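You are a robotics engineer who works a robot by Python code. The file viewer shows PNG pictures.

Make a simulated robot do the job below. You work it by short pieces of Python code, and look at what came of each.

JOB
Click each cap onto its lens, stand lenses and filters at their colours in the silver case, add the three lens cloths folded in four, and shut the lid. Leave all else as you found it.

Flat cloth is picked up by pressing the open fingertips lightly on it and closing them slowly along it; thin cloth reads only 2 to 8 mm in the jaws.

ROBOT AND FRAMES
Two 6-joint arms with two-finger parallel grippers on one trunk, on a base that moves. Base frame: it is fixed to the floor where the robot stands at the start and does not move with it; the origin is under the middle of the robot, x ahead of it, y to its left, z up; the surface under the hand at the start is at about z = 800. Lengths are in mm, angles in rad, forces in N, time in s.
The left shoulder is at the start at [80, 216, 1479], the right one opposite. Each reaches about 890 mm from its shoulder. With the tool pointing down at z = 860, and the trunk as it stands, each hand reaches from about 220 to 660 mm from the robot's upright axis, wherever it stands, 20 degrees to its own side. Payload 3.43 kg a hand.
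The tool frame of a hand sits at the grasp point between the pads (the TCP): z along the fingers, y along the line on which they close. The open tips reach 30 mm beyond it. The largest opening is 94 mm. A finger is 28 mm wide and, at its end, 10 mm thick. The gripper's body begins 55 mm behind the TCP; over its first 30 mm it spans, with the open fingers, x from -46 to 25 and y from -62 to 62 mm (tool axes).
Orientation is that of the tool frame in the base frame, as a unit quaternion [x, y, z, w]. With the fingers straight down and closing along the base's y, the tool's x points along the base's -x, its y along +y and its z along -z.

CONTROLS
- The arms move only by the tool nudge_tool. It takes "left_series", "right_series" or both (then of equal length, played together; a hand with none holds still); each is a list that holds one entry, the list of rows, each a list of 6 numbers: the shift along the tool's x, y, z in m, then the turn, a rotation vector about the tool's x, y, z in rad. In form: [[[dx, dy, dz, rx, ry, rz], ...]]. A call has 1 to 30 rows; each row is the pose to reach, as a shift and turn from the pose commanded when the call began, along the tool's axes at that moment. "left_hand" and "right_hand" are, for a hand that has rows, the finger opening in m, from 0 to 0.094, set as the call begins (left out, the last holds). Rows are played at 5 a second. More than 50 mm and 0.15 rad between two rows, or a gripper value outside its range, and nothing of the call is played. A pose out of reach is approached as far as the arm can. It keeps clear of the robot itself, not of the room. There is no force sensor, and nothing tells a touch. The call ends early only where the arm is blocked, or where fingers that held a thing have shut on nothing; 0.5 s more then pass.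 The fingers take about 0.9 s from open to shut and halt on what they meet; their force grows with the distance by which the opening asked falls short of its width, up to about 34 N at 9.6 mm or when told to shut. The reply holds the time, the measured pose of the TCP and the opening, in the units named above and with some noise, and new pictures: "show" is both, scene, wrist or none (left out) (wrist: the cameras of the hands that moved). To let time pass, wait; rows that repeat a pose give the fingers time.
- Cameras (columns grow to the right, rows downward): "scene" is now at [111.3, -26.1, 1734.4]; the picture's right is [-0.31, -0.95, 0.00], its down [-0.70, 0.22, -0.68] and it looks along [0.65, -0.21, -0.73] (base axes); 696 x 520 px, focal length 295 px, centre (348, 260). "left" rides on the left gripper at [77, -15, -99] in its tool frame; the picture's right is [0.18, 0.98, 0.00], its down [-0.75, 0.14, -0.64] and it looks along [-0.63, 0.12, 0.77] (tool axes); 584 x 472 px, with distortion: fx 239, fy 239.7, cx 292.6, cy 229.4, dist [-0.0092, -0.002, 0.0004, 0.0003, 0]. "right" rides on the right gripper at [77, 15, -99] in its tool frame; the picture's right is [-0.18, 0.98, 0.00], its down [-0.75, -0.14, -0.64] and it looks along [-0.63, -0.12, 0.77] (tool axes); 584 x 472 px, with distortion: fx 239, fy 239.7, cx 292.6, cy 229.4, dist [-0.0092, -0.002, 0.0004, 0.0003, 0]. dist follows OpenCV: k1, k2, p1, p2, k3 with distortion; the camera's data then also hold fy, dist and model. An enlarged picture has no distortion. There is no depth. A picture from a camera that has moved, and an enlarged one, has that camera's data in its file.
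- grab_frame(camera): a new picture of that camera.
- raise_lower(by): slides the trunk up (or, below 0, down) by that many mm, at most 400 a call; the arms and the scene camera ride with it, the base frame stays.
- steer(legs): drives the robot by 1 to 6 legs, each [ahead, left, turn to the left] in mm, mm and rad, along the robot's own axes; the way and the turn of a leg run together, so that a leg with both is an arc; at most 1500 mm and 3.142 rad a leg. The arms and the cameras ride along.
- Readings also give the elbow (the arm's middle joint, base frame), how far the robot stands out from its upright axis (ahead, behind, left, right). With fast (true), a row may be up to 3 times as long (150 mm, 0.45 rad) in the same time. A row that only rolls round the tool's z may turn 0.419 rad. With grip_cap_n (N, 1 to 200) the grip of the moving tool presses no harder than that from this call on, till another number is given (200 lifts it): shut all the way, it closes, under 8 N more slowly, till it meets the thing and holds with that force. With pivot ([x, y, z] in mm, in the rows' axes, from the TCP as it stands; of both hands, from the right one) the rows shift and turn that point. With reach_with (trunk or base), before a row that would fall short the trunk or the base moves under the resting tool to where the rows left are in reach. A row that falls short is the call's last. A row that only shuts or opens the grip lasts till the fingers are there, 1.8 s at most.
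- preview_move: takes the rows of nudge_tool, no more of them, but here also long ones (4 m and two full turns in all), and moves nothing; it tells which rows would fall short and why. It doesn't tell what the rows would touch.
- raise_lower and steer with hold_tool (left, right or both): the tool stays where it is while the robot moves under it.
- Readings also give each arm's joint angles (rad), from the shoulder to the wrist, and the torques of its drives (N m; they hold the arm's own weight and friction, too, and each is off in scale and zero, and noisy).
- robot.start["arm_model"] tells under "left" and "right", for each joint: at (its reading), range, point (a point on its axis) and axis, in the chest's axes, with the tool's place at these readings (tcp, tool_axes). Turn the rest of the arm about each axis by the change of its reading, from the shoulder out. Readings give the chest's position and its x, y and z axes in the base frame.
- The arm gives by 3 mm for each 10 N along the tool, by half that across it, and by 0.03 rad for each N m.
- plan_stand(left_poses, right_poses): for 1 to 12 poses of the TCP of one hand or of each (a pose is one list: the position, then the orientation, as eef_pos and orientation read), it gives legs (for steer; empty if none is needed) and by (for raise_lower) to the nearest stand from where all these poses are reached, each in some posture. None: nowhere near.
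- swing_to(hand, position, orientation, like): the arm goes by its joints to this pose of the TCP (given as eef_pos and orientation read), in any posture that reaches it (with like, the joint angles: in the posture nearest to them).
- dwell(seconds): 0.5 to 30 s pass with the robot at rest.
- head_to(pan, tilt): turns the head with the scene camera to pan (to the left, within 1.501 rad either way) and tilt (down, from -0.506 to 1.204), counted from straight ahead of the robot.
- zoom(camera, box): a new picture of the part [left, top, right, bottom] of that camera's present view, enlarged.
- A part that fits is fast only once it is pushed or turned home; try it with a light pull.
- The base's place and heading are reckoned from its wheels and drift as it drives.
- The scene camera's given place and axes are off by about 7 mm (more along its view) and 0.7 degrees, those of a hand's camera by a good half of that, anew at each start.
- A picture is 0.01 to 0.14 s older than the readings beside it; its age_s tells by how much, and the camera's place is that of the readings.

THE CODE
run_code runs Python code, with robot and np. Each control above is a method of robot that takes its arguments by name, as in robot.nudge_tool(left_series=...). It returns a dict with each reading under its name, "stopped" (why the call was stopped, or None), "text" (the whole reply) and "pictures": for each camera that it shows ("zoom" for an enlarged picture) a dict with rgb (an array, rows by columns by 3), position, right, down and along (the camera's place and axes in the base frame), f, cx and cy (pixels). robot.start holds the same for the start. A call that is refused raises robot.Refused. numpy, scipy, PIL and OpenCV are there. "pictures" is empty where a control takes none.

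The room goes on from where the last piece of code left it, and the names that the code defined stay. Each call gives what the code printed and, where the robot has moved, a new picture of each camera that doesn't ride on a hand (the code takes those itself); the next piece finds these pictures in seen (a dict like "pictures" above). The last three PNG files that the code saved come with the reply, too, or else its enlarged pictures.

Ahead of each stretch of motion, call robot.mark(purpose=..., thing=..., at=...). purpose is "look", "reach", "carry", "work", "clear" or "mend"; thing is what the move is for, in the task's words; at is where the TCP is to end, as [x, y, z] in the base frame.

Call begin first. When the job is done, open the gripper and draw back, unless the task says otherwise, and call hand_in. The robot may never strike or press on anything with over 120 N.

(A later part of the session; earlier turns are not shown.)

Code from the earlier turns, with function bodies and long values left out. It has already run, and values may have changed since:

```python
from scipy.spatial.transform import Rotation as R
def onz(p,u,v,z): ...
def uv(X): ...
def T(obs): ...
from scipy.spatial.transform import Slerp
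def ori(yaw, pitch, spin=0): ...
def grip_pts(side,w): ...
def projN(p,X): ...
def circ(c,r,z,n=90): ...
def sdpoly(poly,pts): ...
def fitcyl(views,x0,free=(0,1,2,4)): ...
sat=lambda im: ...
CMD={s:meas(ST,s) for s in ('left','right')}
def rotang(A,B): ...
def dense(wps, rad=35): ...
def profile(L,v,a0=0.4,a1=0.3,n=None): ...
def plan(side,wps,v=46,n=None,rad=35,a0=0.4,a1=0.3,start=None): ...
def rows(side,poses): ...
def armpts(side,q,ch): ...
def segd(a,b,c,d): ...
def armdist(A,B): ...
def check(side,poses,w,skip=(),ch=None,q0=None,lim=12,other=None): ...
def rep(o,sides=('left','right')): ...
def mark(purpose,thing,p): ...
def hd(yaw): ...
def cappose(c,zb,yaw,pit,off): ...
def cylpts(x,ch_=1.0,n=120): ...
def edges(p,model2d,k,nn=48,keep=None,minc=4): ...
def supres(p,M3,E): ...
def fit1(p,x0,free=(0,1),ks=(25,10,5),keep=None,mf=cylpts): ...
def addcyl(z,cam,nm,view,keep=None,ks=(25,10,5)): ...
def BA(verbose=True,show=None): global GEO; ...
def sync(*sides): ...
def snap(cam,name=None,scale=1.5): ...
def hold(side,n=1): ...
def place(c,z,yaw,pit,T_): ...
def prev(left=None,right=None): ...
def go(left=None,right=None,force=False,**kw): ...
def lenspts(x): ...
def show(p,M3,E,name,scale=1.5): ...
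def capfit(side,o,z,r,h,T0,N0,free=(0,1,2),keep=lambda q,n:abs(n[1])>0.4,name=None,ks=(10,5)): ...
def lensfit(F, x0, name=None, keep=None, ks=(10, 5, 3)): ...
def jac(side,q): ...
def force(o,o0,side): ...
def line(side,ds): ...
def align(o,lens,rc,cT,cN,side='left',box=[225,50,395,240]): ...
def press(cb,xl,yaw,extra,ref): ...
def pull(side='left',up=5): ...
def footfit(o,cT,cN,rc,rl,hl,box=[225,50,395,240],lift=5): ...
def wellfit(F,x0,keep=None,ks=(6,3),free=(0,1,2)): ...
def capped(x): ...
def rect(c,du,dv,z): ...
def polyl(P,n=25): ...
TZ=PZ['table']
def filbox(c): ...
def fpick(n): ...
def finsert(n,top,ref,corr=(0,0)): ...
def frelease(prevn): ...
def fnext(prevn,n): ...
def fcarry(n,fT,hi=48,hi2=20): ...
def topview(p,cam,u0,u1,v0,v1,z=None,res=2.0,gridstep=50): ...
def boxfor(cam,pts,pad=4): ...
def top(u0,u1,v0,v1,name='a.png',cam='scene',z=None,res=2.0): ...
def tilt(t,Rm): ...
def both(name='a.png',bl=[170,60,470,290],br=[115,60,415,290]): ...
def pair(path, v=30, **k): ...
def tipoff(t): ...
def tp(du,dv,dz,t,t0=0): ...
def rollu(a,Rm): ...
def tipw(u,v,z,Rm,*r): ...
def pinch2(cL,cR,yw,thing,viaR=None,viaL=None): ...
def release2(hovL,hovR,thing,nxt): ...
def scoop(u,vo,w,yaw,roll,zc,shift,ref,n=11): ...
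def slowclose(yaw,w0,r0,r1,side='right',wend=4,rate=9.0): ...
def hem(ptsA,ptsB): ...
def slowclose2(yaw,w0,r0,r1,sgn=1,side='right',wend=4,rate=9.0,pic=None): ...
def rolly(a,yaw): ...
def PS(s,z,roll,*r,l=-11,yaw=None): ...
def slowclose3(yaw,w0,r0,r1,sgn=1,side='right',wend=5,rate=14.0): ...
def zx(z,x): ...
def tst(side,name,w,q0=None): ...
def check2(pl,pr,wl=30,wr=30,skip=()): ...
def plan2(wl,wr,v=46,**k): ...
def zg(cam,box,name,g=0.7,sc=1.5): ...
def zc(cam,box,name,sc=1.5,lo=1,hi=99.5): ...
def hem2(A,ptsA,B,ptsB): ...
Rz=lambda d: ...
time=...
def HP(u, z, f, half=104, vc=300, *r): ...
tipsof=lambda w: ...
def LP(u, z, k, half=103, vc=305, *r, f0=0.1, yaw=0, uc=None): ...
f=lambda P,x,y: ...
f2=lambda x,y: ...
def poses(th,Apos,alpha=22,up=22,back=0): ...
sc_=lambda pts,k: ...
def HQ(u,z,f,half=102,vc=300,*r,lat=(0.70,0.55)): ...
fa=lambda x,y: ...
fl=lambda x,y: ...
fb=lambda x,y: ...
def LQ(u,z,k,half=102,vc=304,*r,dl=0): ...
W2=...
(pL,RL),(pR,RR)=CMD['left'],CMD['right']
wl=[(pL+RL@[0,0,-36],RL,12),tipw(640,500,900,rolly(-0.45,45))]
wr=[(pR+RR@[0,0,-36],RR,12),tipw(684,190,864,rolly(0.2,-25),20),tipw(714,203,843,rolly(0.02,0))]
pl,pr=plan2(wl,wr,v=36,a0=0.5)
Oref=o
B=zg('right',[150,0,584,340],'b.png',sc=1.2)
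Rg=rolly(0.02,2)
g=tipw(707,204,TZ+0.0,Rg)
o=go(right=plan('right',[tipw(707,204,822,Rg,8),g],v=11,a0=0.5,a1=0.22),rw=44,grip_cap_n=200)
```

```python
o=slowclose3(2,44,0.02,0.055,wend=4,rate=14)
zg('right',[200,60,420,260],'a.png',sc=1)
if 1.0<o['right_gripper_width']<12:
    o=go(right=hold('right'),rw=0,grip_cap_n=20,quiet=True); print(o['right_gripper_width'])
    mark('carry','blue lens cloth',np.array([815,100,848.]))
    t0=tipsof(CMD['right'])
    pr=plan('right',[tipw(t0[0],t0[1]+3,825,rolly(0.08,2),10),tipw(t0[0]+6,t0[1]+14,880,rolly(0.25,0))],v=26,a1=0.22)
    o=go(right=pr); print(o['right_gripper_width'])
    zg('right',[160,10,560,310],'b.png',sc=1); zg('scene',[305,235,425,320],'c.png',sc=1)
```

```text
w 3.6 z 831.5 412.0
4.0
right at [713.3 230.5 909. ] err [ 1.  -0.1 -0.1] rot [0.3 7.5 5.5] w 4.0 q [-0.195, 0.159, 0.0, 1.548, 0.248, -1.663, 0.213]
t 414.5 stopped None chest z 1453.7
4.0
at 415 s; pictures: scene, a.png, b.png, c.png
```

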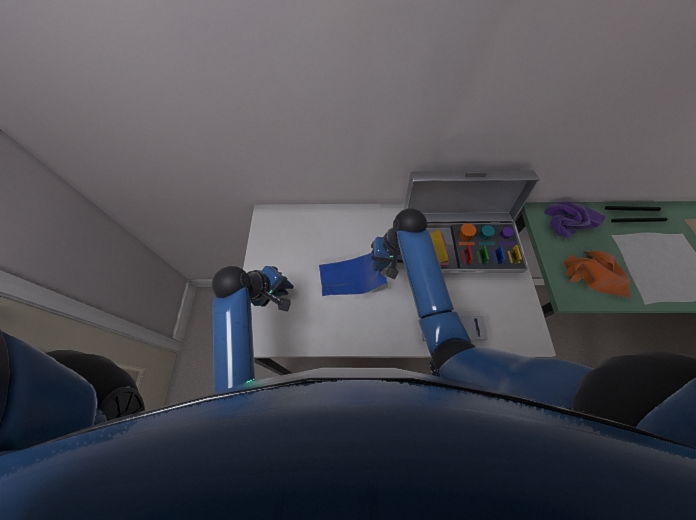

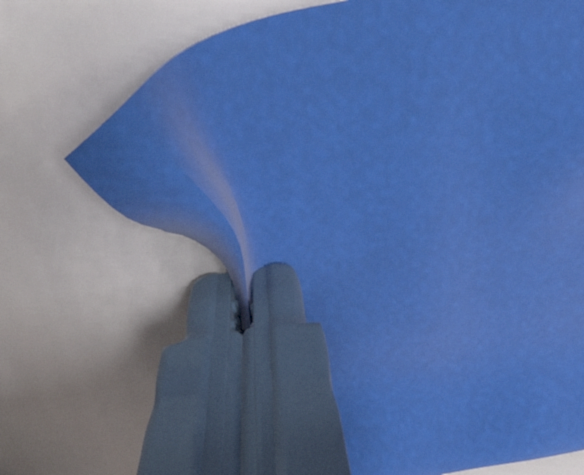

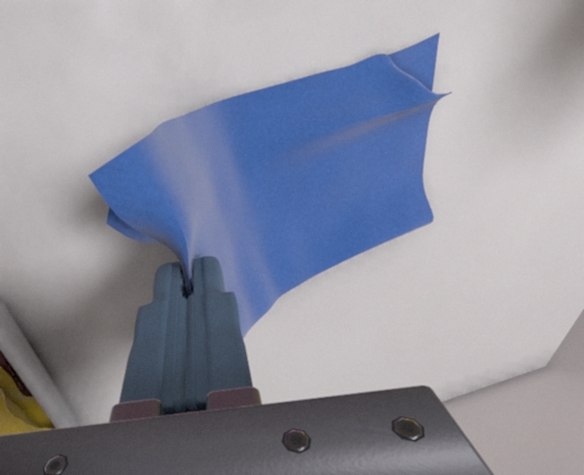

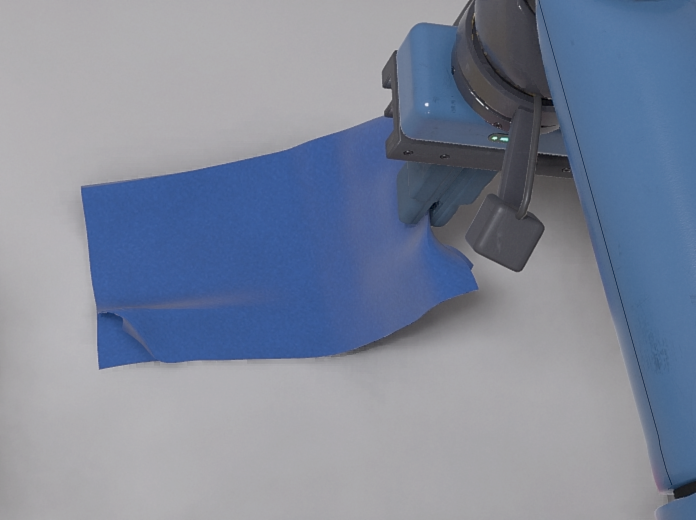

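```python
pr=plan('right',[tipw(730,245,975,rolly(0.7,-2),40),tipw(772,195,1068,rolly(1.05,-6),40),tipw(803,92,1066,rolly(1.05,-6))],v=30,a0=0.3,a1=0.7)
check2(hold('left'),pr,14,3); t=prev(None,pr); print(t[:200])
if 'every row' in t:
    o=go(right=pr); print(o['right_gripper_width']); time.sleep(1.0)
    B=zg('right',[0,40,320,300],'a.png',sc=1.4); A=zg('scene',[390,180,460,270],'b.png',sc=1.4); Lp=zg('left',[100,0,400,160],'c.png',sc=1.2)
```

```text
rows 14 ik 0.0 hands 210 arms 181 {}
 L q1 0.16..0.16 el 2.01..2.01 wr -1.47..-1.47 roll 0.65..0.65 step 0.00
 R q1 -0.18..0.42 el 1.31..1.66 wr -1.95..-1.66 roll 0.04..0.21 step 0.10
every row is in reach
right at [ 801.4   65.9 1079.8] err [ 1.1 -0.2 -1.1] rot [-1.4  3.5 -1.6] w 3.6 q [0.415, 0.485, 0.0, 1.3, 1.091, -1.951, 0.038]
t 417.9 stopped None chest z 1453.7
3.6
at 420 s; pictures: scene, a.png, b.png, c.png
```

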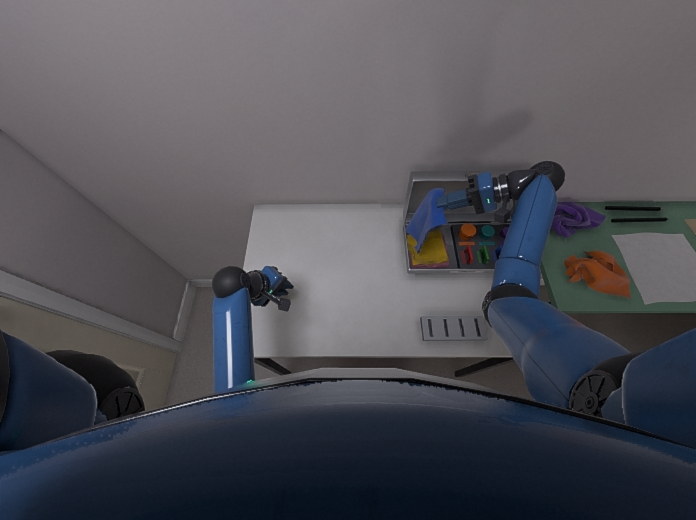

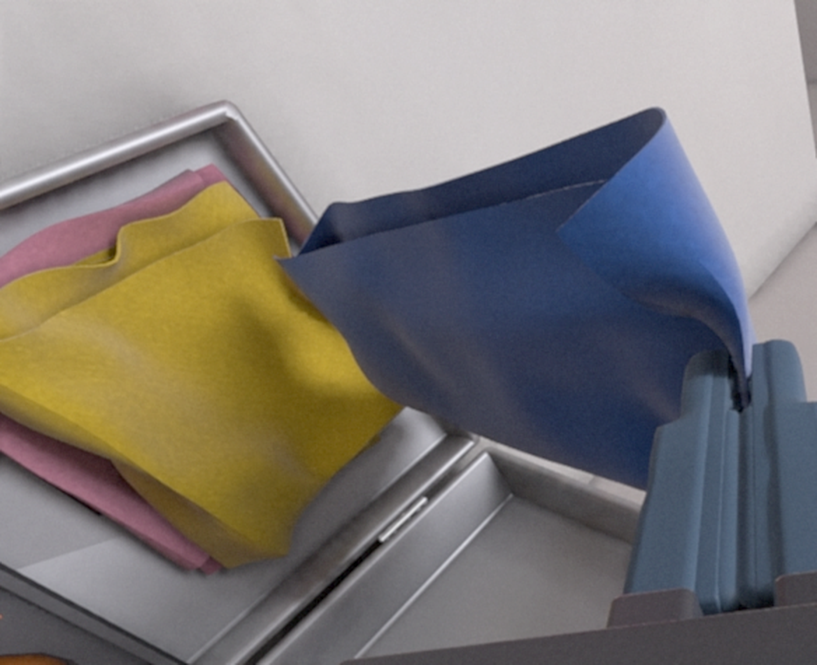

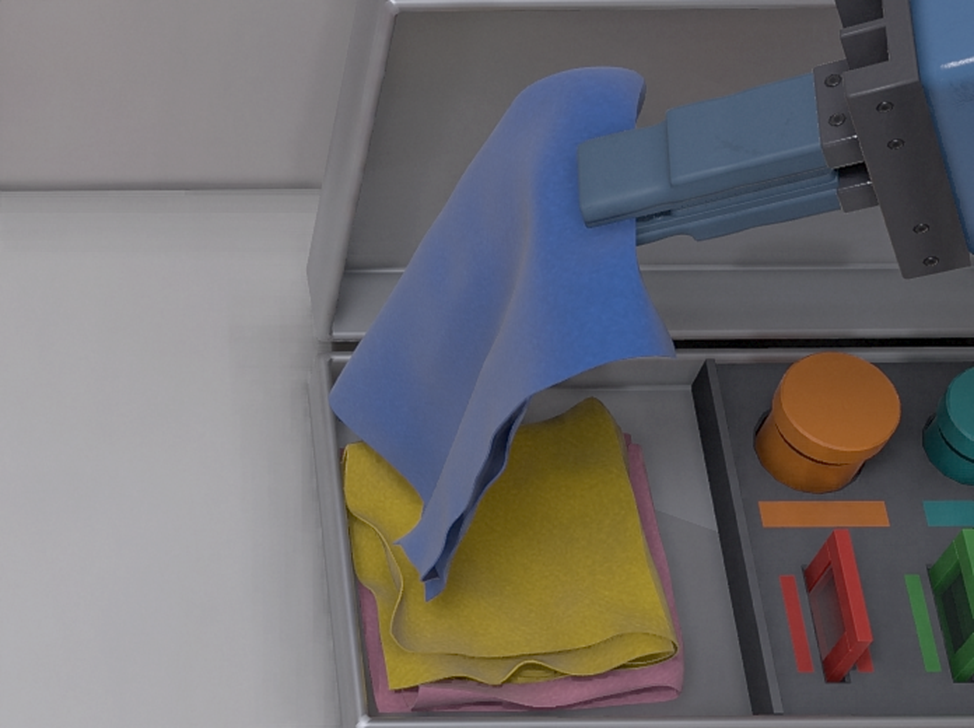

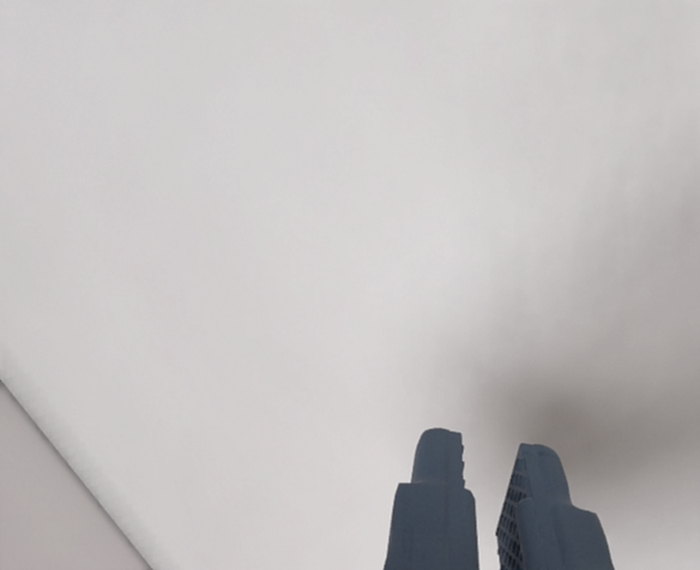

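```python
B=zg('right',[0,40,320,300],'a.png',sc=1.4); A=zg('scene',[390,180,460,270],'b.png',sc=1.4); A3=zc('scene',[403,228,430,258],'c.png',sc=1.1)
```

```text
at 420 s; pictures: a.png, b.png, c.png
```

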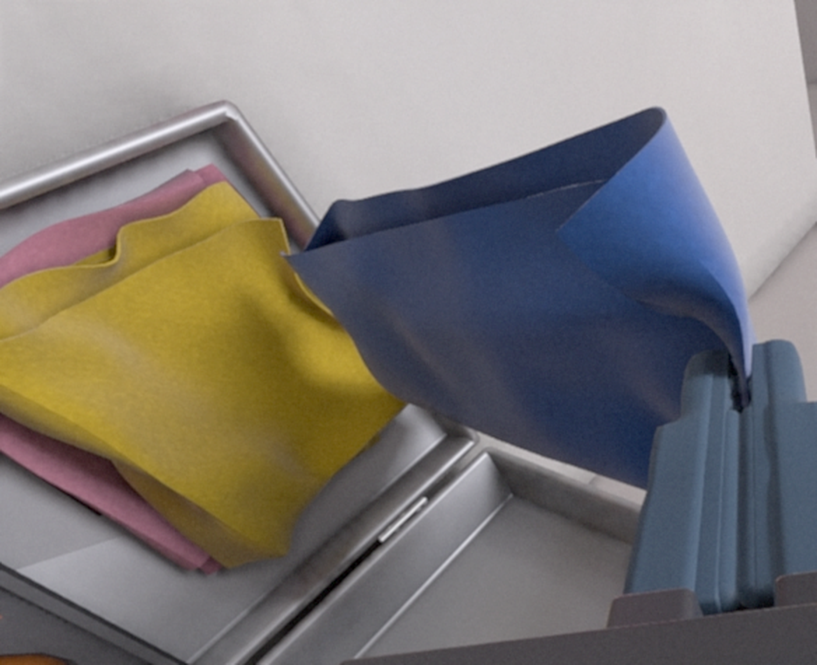

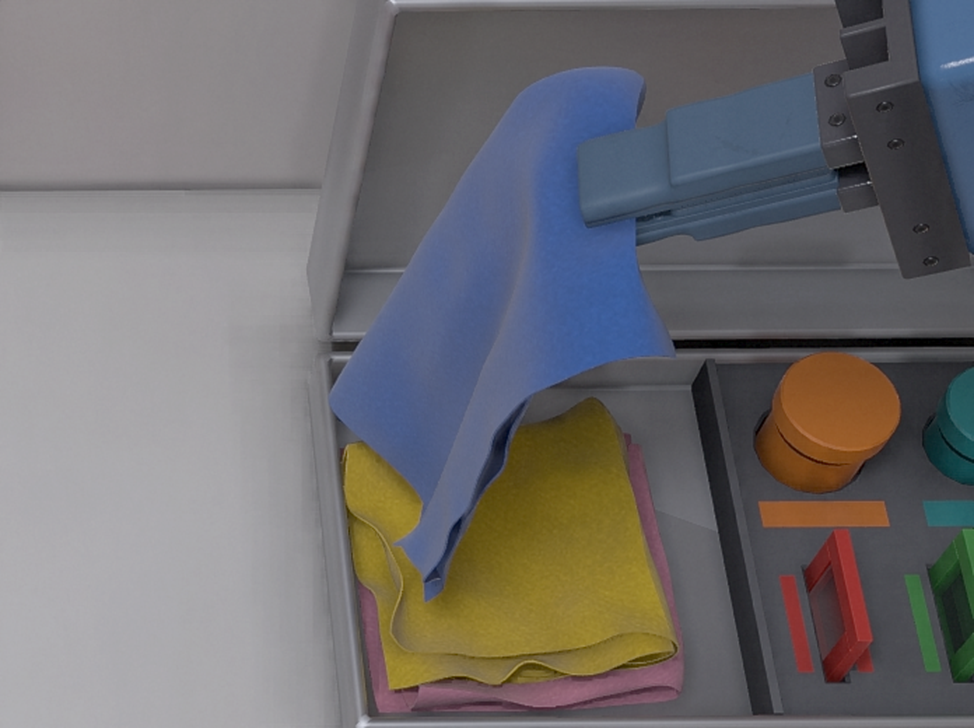

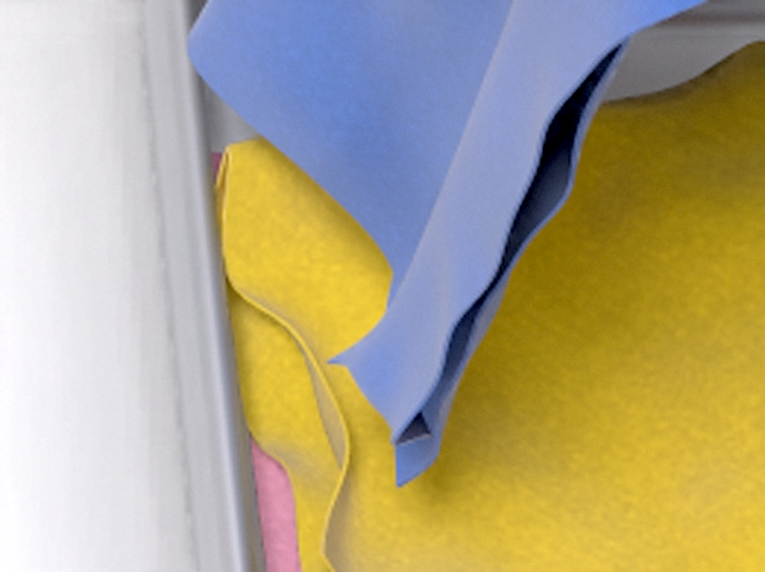

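```python
s=1/1.4
print('low near',T([f(B,283,255),f(A,426,601)]))
sil=[(283,255),(315,298),(345,330),(365,370),(400,402),(480,436),(560,463),(645,487)]
hem2(A,[(329*s,402*s),(370*s,445*s),(420*s,495*s),(400*s,285*s)],B,[(x*s,y*s) for x,y in sil]);
print('yellow crease far',T([f(A,592,398),f(B,288,553)]),'near crease',T([f(A,678,655),f(B,-5,335)]))
```

```text
low near (array([773.9, 103.5, 847. ]), [0.8, 0.8])
(235.0, 287.14285714285717) [316. 300.] [887.1 125.9 815.3] [0.2 0.2]
(264.2857142857143, 317.8571428571429) [286. 287.] [861.6 111.9 821.1] [0.3 0.3]
(300.0, 353.57142857142856) [256. 254.] [821.  100.6 848.5] [0. 0.]
(285.7142857142857, 203.57142857142858) [382. 325.] [881.  114.1 910. ] [0.2 0.2]
yellow crease far (array([871.3,  22.5, 842.8]), [0.7, 0.7]) near crease (array([749.6,  15. , 856.8]), [7.3, 7.3])
at 420 s; pictures: none, as the robot has not moved
```

```python
pa=plan('right',[tipw(791,89,1060,rolly(1.04,-6),8),tipw(790,88,1022,rolly(1.03,-6))],v=9,a0=0.25,a1=0.05)
pb=plan('right',[tipw(796,54,992,rolly(0.8,-5),20),tipw(803,10,950,rolly(0.42,-2),20),tipw(808,-28,912,rolly(0.12,0))],v=20,a0=0.3,a1=0.25,start=pa[-1])
check2(hold('left'),pa+pb,14,3); t=prev(None,pa+pb); print(t[:200],len(pa),len(pb))
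if 'every row' in t and len(pa+pb)<=30:
    mark('work','blue lens cloth',np.array([810,90,860.]))
    o=go(right=pa+pb); print(o['right_gripper_width'])
    B=zg('right',[180,10,584,330],'a.png',sc=1.2); top(700,930,-80,170,'b.png',z=820,res=3.5)
```

```text
rows 34 ik 0.0 hands 411 arms 311 {}
 L q1 0.16..0.16 el 2.01..2.01 wr -1.47..-1.47 roll 0.65..0.65 step 0.00
 R q1 0.30..0.43 el 1.17..1.34 wr -1.96..-1.70 roll -0.29..0.04 step 0.06
Traceback (most recent call last):
  File "code196", line 3, in <module>
    check2(hold('left'),pa+pb,14,3); t=prev(None,pa+pb); print(t[:200],len(pa),len(pb))
                                       ~~~~^^^^^^^^^^^^
  File "code29", line 7, in prev
    t=robot.preview_move(**a)['text']; return t
      ~~~~~~~~~~~~~~~~~~^^^^^
Refused: the rows must be a list of 1 to 30 entries
at 420 s; pictures: none, as the robot has not moved
```

```python
at_,L_=dense([CMD['right'],tipw(791,89,1060,rolly(1.04,-6),8),tipw(790,88,1022,rolly(1.03,-6),8),tipw(796,54,992,rolly(0.8,-5),20),tipw(803,10,950,rolly(0.42,-2),20),tipw(808,-28,912,rolly(0.12,0))])
st=np.array([4,6,7,7,7,7,7,8,10,14,18,22,24,25,25,25,25,25,25,24,20,14,8,4.]); ss=np.cumsum(st); ss[8:]=ss[7]+(ss[8:]-ss[7])*(L_-ss[7])/(ss[-1]-ss[7])
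pr=[at_(x) for x in ss]; print(L_,[np.round(tipsof(w)).tolist() for w in pr[::3]])
t=prev(None,pr); print(t[:200])
if 'every row' in t:
    mark('work','blue lens cloth',np.array([810,90,860.]))
    o=go(right=pr); print(o['right_gripper_width'])
    B=zg('right',[180,10,584,330],'a.png',sc=1.2); top(700,930,-80,170,'b.png',z=820,res=3.5)
```

```text
353.7055721276107 [[799.0, 91.0, 1064.0], [791.0, 89.0, 1050.0], [790.0, 88.0, 1028.0], [792.0, 77.0, 1012.0], [797.0, 50.0, 988.0], [801.0, 25.0, 964.0], [805.0, -2.0, 938.0], [807.0, -24.0, 916.0]]
every row is in reach
right at [809.2 -31.9 941.3] err [ 1.2 -0.3 -0.5] rot [3.3 0.7 2.4] w 3.6 q [0.302, 0.499, 0.0, 1.161, 0.119, -1.7, -0.297]
t 424.6 stopped None chest z 1453.7
3.6
at 425 s; pictures: scene, a.png, b.png
```

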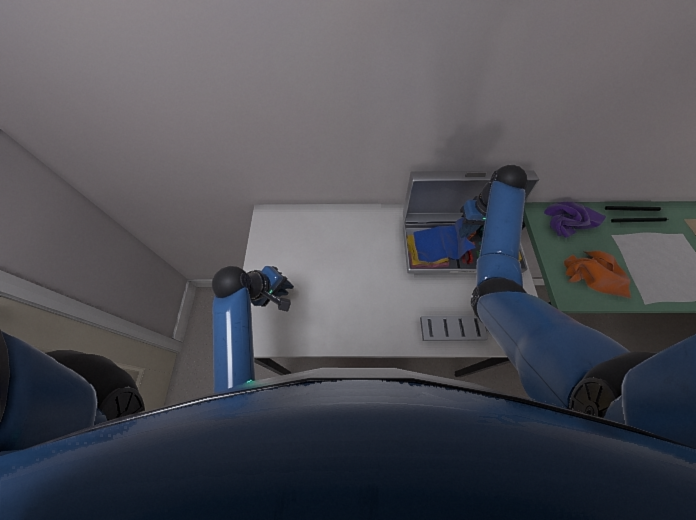

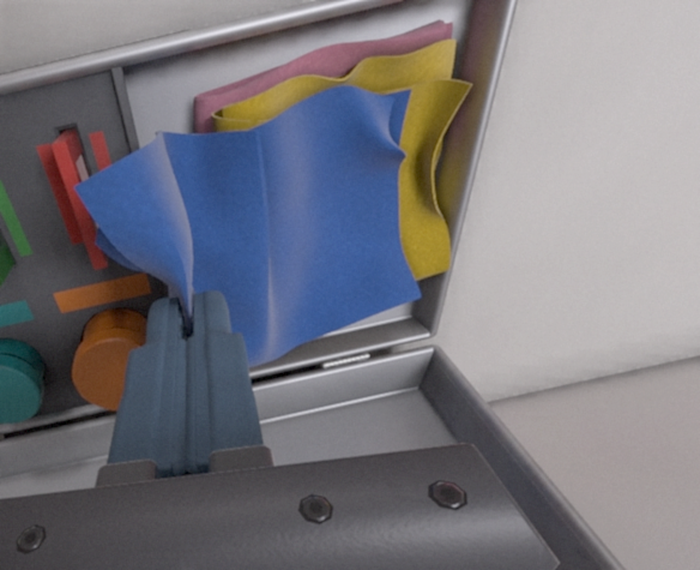

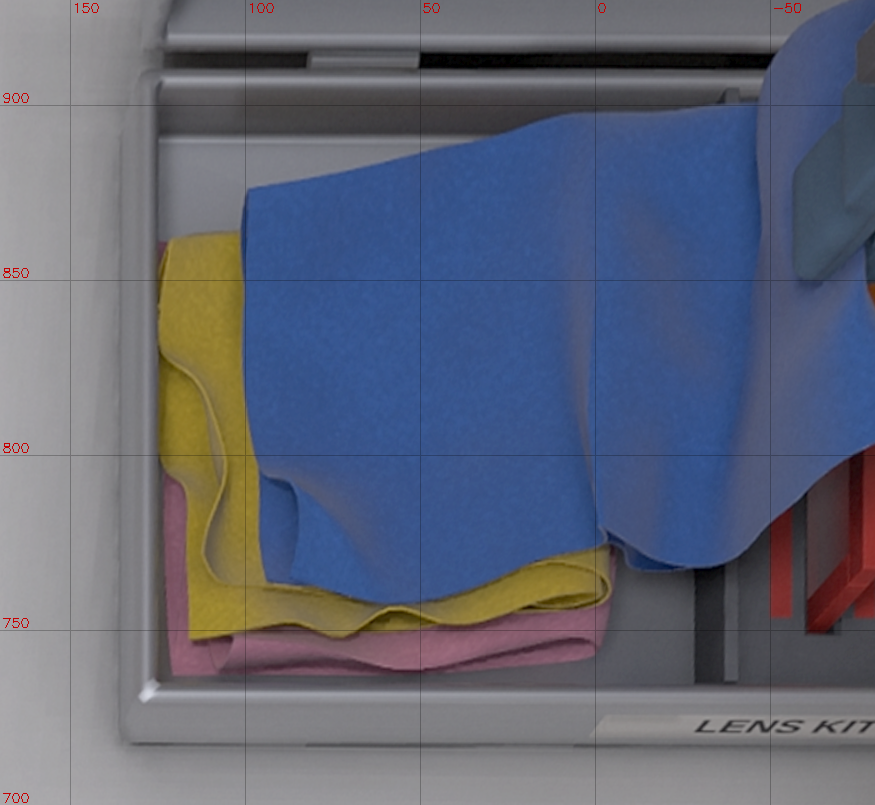

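```python
pr=plan('right',[tipw(812,12,904,rolly(-0.2,0),25),tipw(814,52,870,rolly(-0.52,-1),20),tipw(814,69,842,rolly(-0.72,-2))],v=24,a0=0.25,a1=0.3)
check2(hold('left'),pr,14,3,('case',)); t=prev(None,pr); print(t[:200])
if 'every row' in t:
    o=go(right=pr); print(o['right_gripper_width'])
    B=zg('right',[60,10,464,330],'a.png',sc=1.2); top(700,930,-80,170,'b.png',z=825,res=3.5); zg('left',[150,0,450,140],'c.png',sc=1)
```

```text
rows 15 ik 0.0 hands 263 arms 244 {}
 L q1 0.16..0.16 el 2.01..2.01 wr -1.47..-1.47 roll 0.65..0.65 step 0.00
 R q1 -0.24..0.29 el 0.37..1.24 wr -1.70..-1.37 roll -0.28..0.52 step 0.16
every row is in reach
right at [815.2  88.6 863.9] err [ 0.5 -0.2 -0.7] rot [ 4.7 -1.   0. ] w 3.2 q [-0.239, 0.705, 0.0, 0.374, -0.703, -1.365, 0.52]
t 428.4 stopped None chest z 1453.7
3.2
at 428 s; pictures: scene, a.png, b.png, c.png
```

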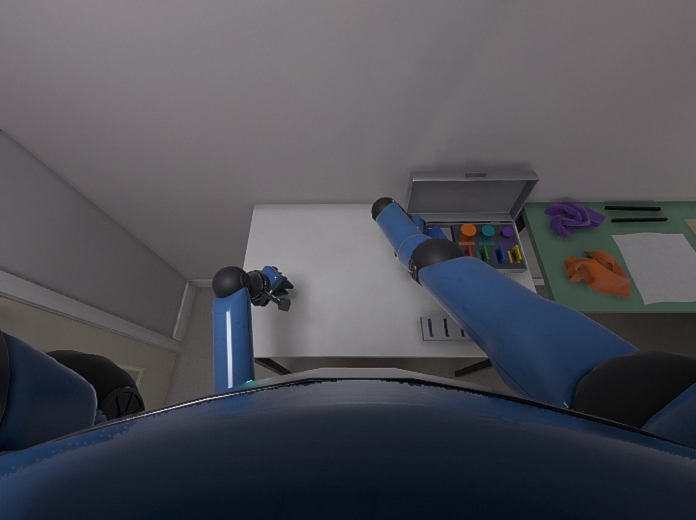

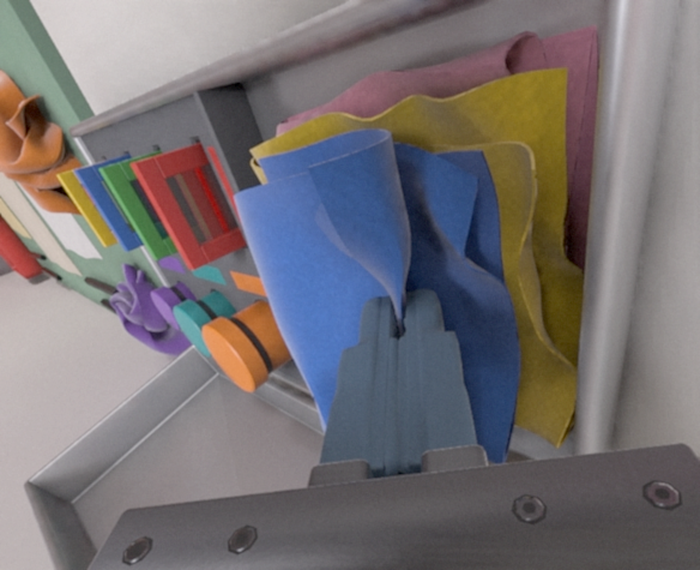

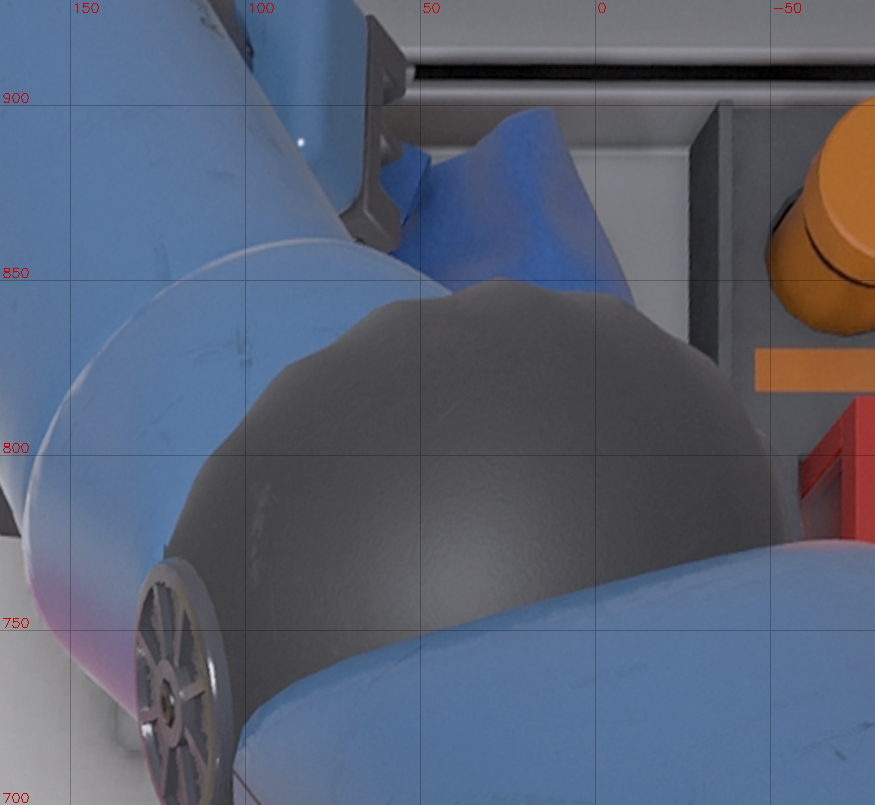

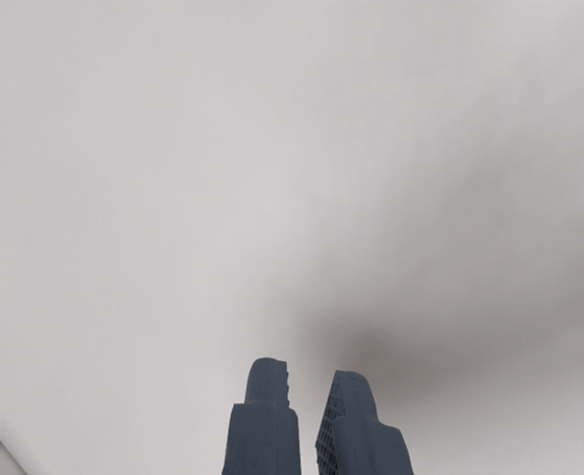

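```python
mark('clear','blue lens cloth',np.array([790,130,920.]))
o=go(right=hold('right'),rw=18,grip_cap_n=200,quiet=True)
wp=[tipw(814,88,844,rolly(-0.68,-2),6),tipw(813,106,853,rolly(-0.6,-2),8),tipw(806,114,885,rolly(-0.3,-2),15),tipw(772,60,930,rolly(0.35,0))]
at_,L_=dense([CMD['right']]+wp); st=np.array([6,8,9,10,11,13,16,20,24,28,30,30,30,30,30,28,22,14,7.]); ss=np.cumsum(st); ss[6:]=ss[5]+(ss[6:]-ss[5])*(L_-ss[5])/(ss[-1]-ss[5]); pr=[at_(x) for x in ss]
check2(hold('left'),pr,14,18,('case',)); t=prev(None,pr); print(t[:200],L_)
for w in pr[:7]:
    G=w[0]+grip_pts('right',18)['finger']@w[1].T; m=(G[:,1]>122)&(G[:,1]<138); print(np.round(tipsof(w)),G[:,2].min().round(),G[m,2].min().round() if m.any() else None)
if 'every row' in t:
    o=go(right=pr)
    B=zc('right',[100,40,400,280],'a.png',sc=1.4); top(700,930,-80,170,'b.png',z=825,res=3.5)
```

```text
rows 19 ik 0.0 hands 255 arms 237 {}
 L q1 0.16..0.16 el 2.01..2.01 wr -1.47..-1.47 roll 0.65..0.65 step 0.00
 R q1 -0.27..0.25 el 0.41..1.41 wr -1.84..-1.38 roll -0.18..0.51 step 0.09
every row is in reach 358.49235238558674
[814.  75. 843.] 830.0 860.0
[814.  83. 844.] 831.0 852.0
[814.  91. 846.] 833.0 846.0
[813.  98. 849.] 837.0 850.0
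[813. 105. 853.] 841.0 845.0
[812. 107. 857.] 846.0 846.0
[811. 108. 862.] 852.0 852.0
right at [773.1  49.4 957.7] err [ 1.1 -0.3 -0.5] rot [3.4 3.6 0.7] w 18.4 q [0.253, 0.36, 0.0, 1.398, 0.354, -1.838, -0.18]
t 433.3 stopped None chest z 1453.7
at 433 s; pictures: scene, a.png, b.png
```

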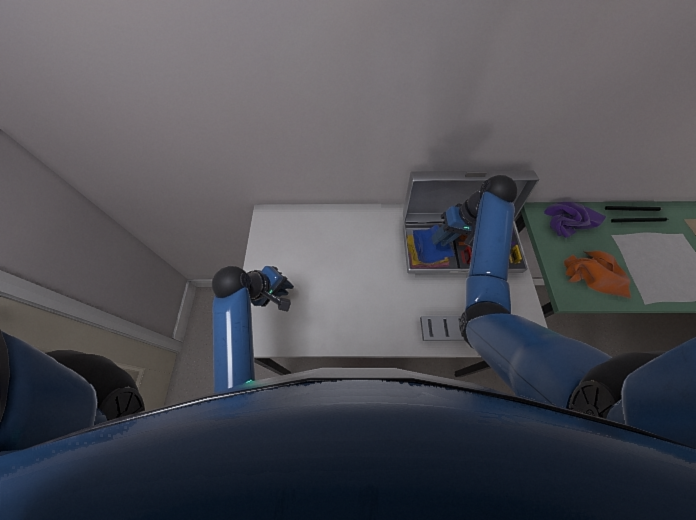

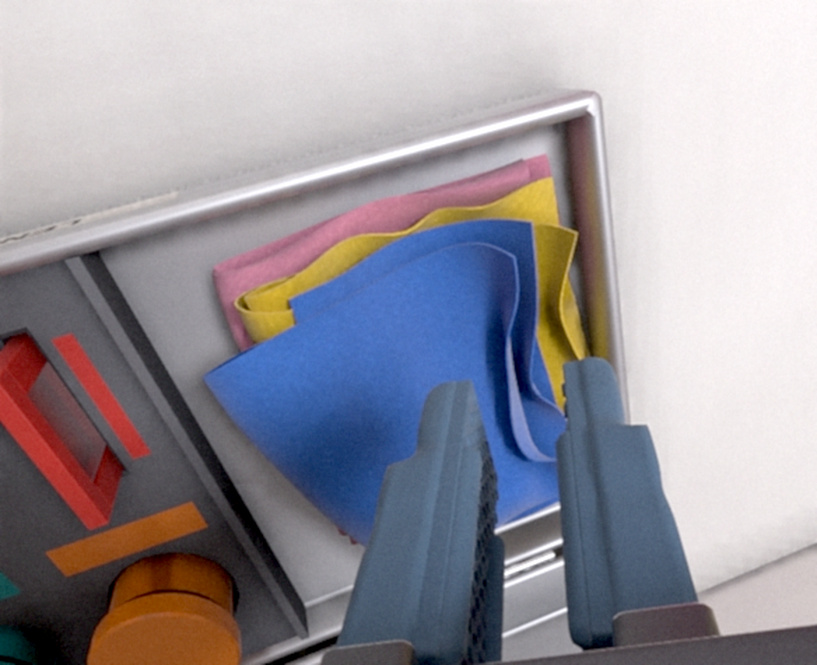

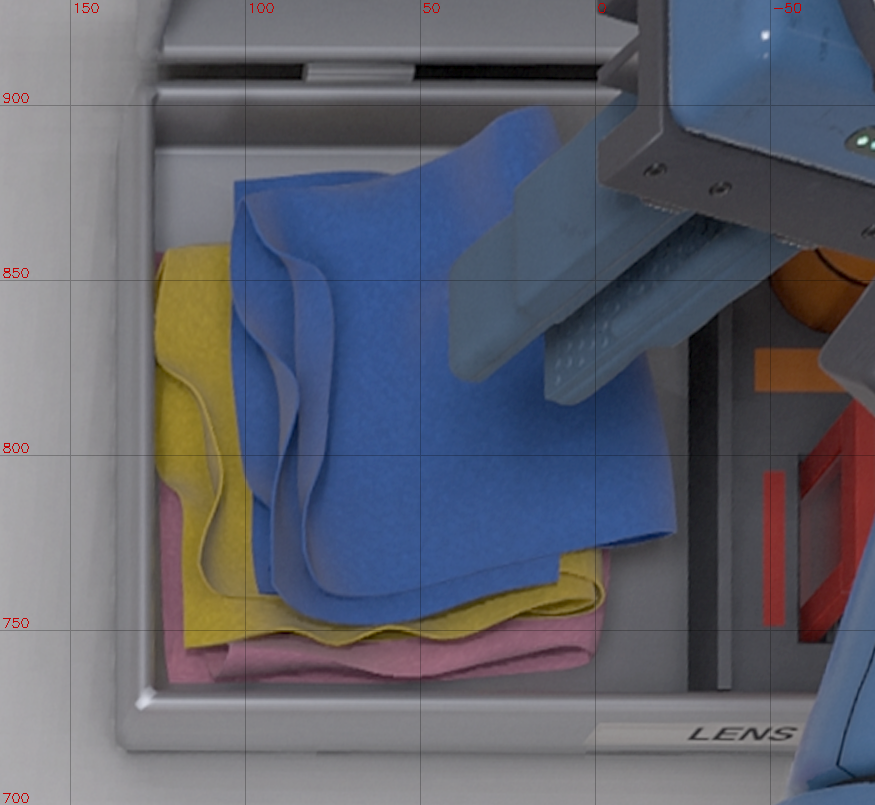

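```python
A=zc('scene',[400,220,460,272],'a.png',sc=1.4); B=zc('right',[250,100,350,260],'b.png',sc=1.4)
```

```text
at 433 s; pictures: a.png, b.png
```

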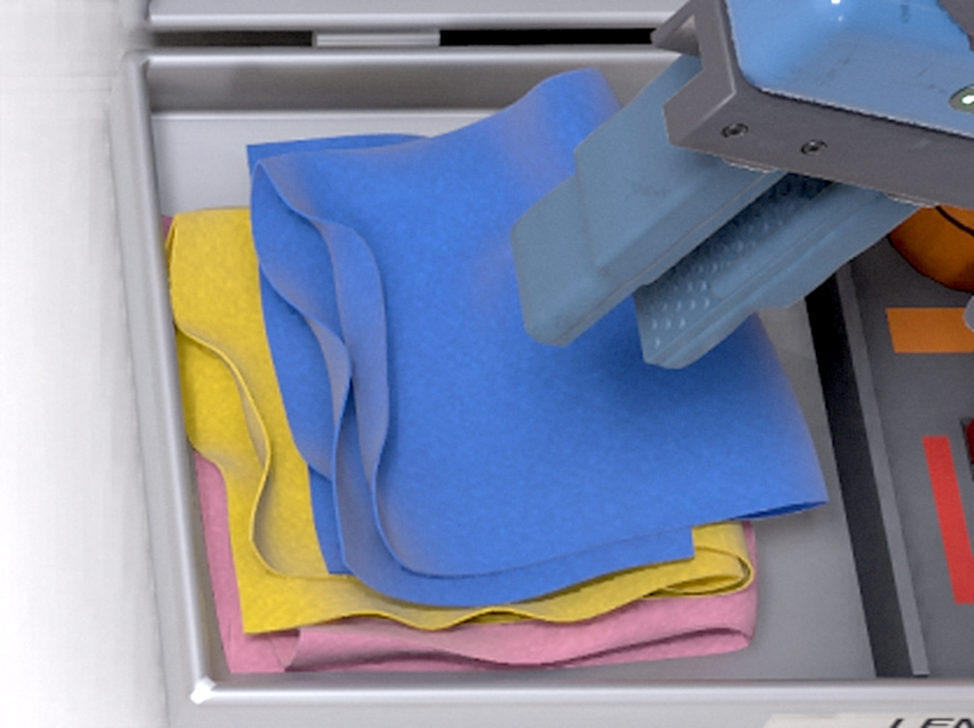

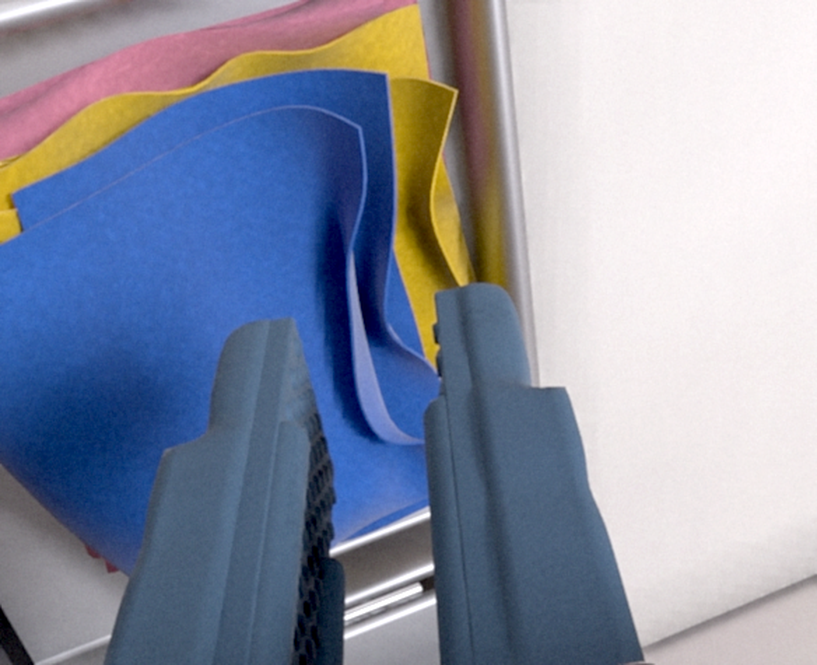

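```python
fa=lambda x,y:(A,x*s,y*s); fb=lambda x,y:(B,x*s,y*s)
print('top corner',T([fa(375,500),fb(360,127)])); print('2nd corner',T([fa(343,570),fb(387,73)])); print('inner crease',T([fa(693,557),fb(12,193)]))
hem2(A,sc_([(378,470),(388,400),(386,320),(370,250),(335,220)],1.4),B,sc_([(360,127),(365,190),(350,245),(348,300),(355,380),(370,425),(395,443),(425,443)],1.4)); print()
hem2(A,sc_([(333,480),(345,400),(348,355),(300,310)],1.4),B,sc_([(387,73),(395,200),(388,280),(388,330),(420,358),(438,380)],1.4)); print()
hem2(A,sc_([(420,572),(480,572),(560,556),(650,535)],1.4),B,sc_([(360,127),(320,108),(280,108),(200,135),(110,185),(20,232)],1.4));
for z in (830,845,860): print(z,uv(onz(A,590*s,68*s,z)))
```

```text
top corner (array([764.2,  89.1, 848.7]), [2.6, 2.6])
2nd corner (array([753.8,  97.5, 841.9]), [1.1, 1.1])
inner crease (array([755.7,  17. , 841.4]), [0.2, 0.2])
(270.0, 335.7142857142857) [260. 139.] [776.9  87.  844.8] [0. 0.]
(277.14285714285717, 285.7142857142857) [249. 202.] [798.5  80.8 838.9] [0. 0.]
(275.7142857142857, 228.57142857142858) [253. 262.] [821.4  78.1 836.5] [0.1 0.1]
(264.2857142857143, 178.57142857142858) [267. 306.] [840.8  79.6 836.6] [0. 0.]
(239.2857142857143, 157.14285714285714) [293. 316.] [847.4  87.8 839.6] [0. 0.]

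(237.85714285714286, 342.8571428571429) [281. 126.] [777.1  96.2 839.5] [0. 0.]
(246.42857142857144, 285.7142857142857) [278. 194.] [798.4  91.  839.3] [0. 0.]
(248.57142857142858, 253.57142857142858) [277. 228.] [810.9  88.7 838.6] [0. 0.]
(214.2857142857143, 221.42857142857144) [298. 254.] [827.7  96.6 830.9] [0. 0.]

(300.0, 408.5714285714286) [194.  79.] [759.7  75.3 826.4] [0. 0.]
(342.8571428571429, 408.5714285714286) [150.  94.] [760.4  61.  824.8] [0. 0.]
(400.0, 397.14285714285717) [ 98. 121.] [762.7  42.9 828.2] [0. 0.]
(464.28571428571433, 382.14285714285717) [ 43. 151.] [763.2  24.4 837.4] [0. 0.]
830 [896.5  17.5 830. ]
845 [886.6  22.8 845. ]
860 [876.6  28.1 860. ]
at 433 s; pictures: none, as the robot has not moved
```

```python
B=zc('right',[140,100,340,262],'a.png',sc=1.4); snap('right','b.png',1.5); zg('scene',[395,160,545,285],'c.png',sc=1.4)
```

```text
at 433 s; pictures: a.png, b.png, c.png
```

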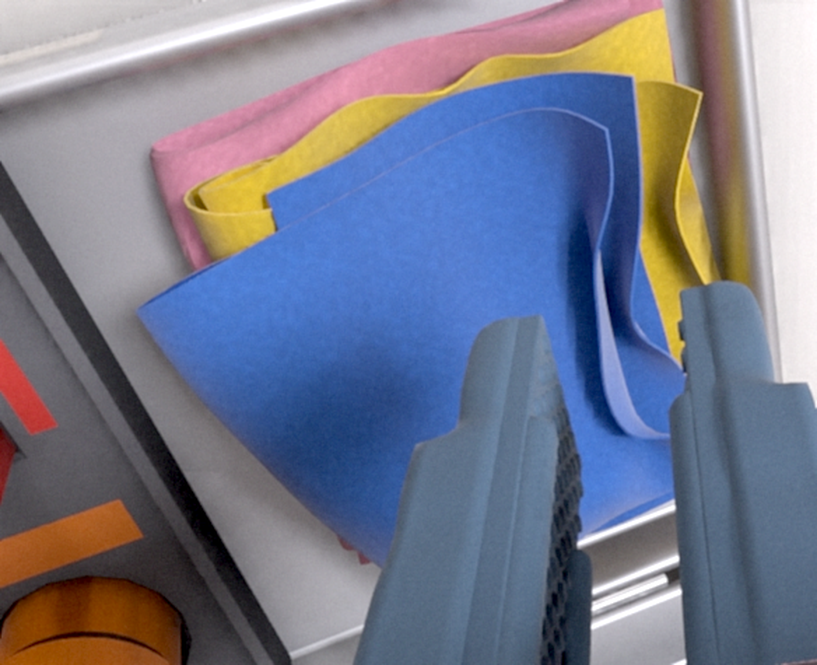

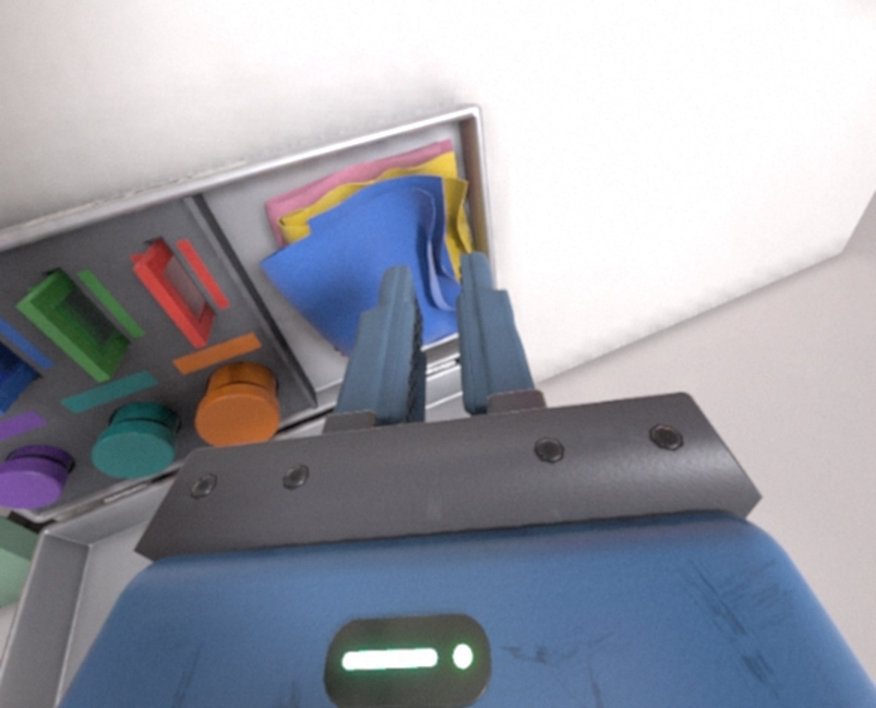

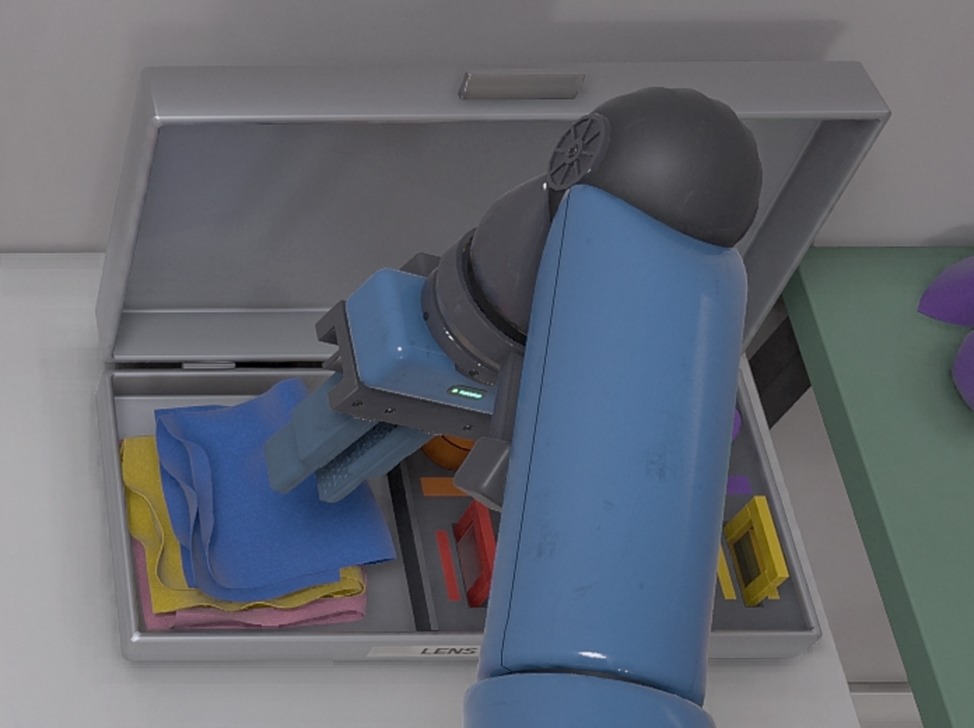

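```python
print('near crease',T([fa(828,502),fb(139,312)]))
hem2(A,sc_([(810,440),(785,370),(760,320)],1.4),B,sc_([(139,312),(200,400),(260,465),(340,535),(385,568)],1.4))
hem2(B,sc_([(660,502),(600,530)],1.4),A,sc_([(247,145),(330,137),(420,135)],1.4))
snap('scene','a.png',1.5)
```

```text
near crease (array([771.8, -17.5, 837.5]), [0.5, 0.5])
(578.5714285714286, 314.2857142857143) [129. 265.] [785.8 -14.9 841.1] [0. 0.]
(560.7142857142858, 264.2857142857143) [165. 310.] [802.7 -11.  844. ] [0.1 0.1]
(542.8571428571429, 228.57142857142858) [195. 341.] [816.   -7.  844.8] [0.1 0.1]
(471.42857142857144, 358.5714285714286) [226.  99.] [876.   87.4 831.2] [0. 0.]
(428.5714285714286, 378.5714285714286) [293.  97.] [872.3  66.3 837.9] [0. 0.]
at 433 s; pictures: a.png
```

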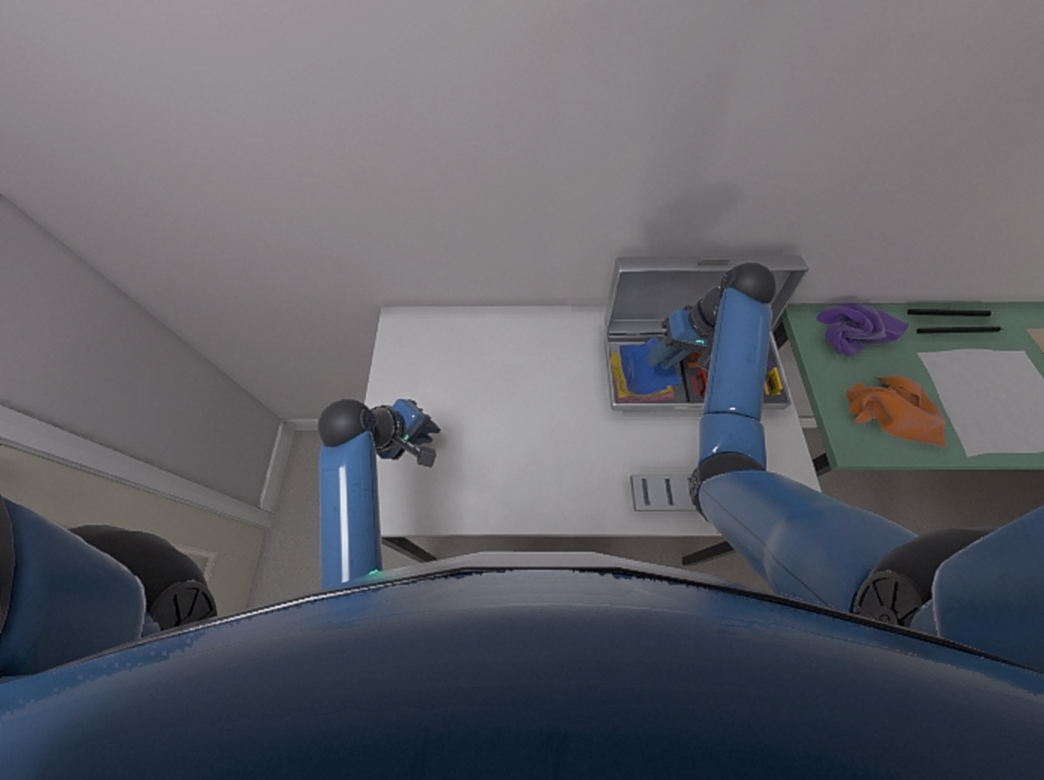

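```python
mark('reach','lid of the silver case',np.array([935,-57,1030.]))
pr=plan('right',[tipw(800,28,975,rollu(0.25,ori(0,10)))],v=30,a0=0.3,a1=0.3); check2(hold('left'),pr,14,84)
o=go(right=pr,rw=84)
B=zc('right',boxfor('right',[(u,v,z) for u in (745,890) for v in (70,140) for z in (810,845)]),'a.png',sc=1.5); A=zc('scene',[400,222,440,272],'b.png',sc=1.4)
```

```text
rows 5 ik 0.0 hands 393 arms 311 {}
 L q1 0.16..0.16 el 2.01..2.01 wr -1.47..-1.47 roll 0.65..0.65 step 0.00
 R q1 0.26..0.28 el 1.43..1.57 wr -1.84..-1.81 roll -0.18..-0.18 step 0.05
right at [ 796.1   20.8 1003. ] err [ 1.3  0.1 -0.6] rot [-1.1  0.8 -1.3] w 83.6 q [0.276, 0.351, 0.0, 1.566, 0.293, -1.805, -0.176]
t 434.7 stopped None chest z 1453.7
at 435 s; pictures: scene, a.png, b.png
```

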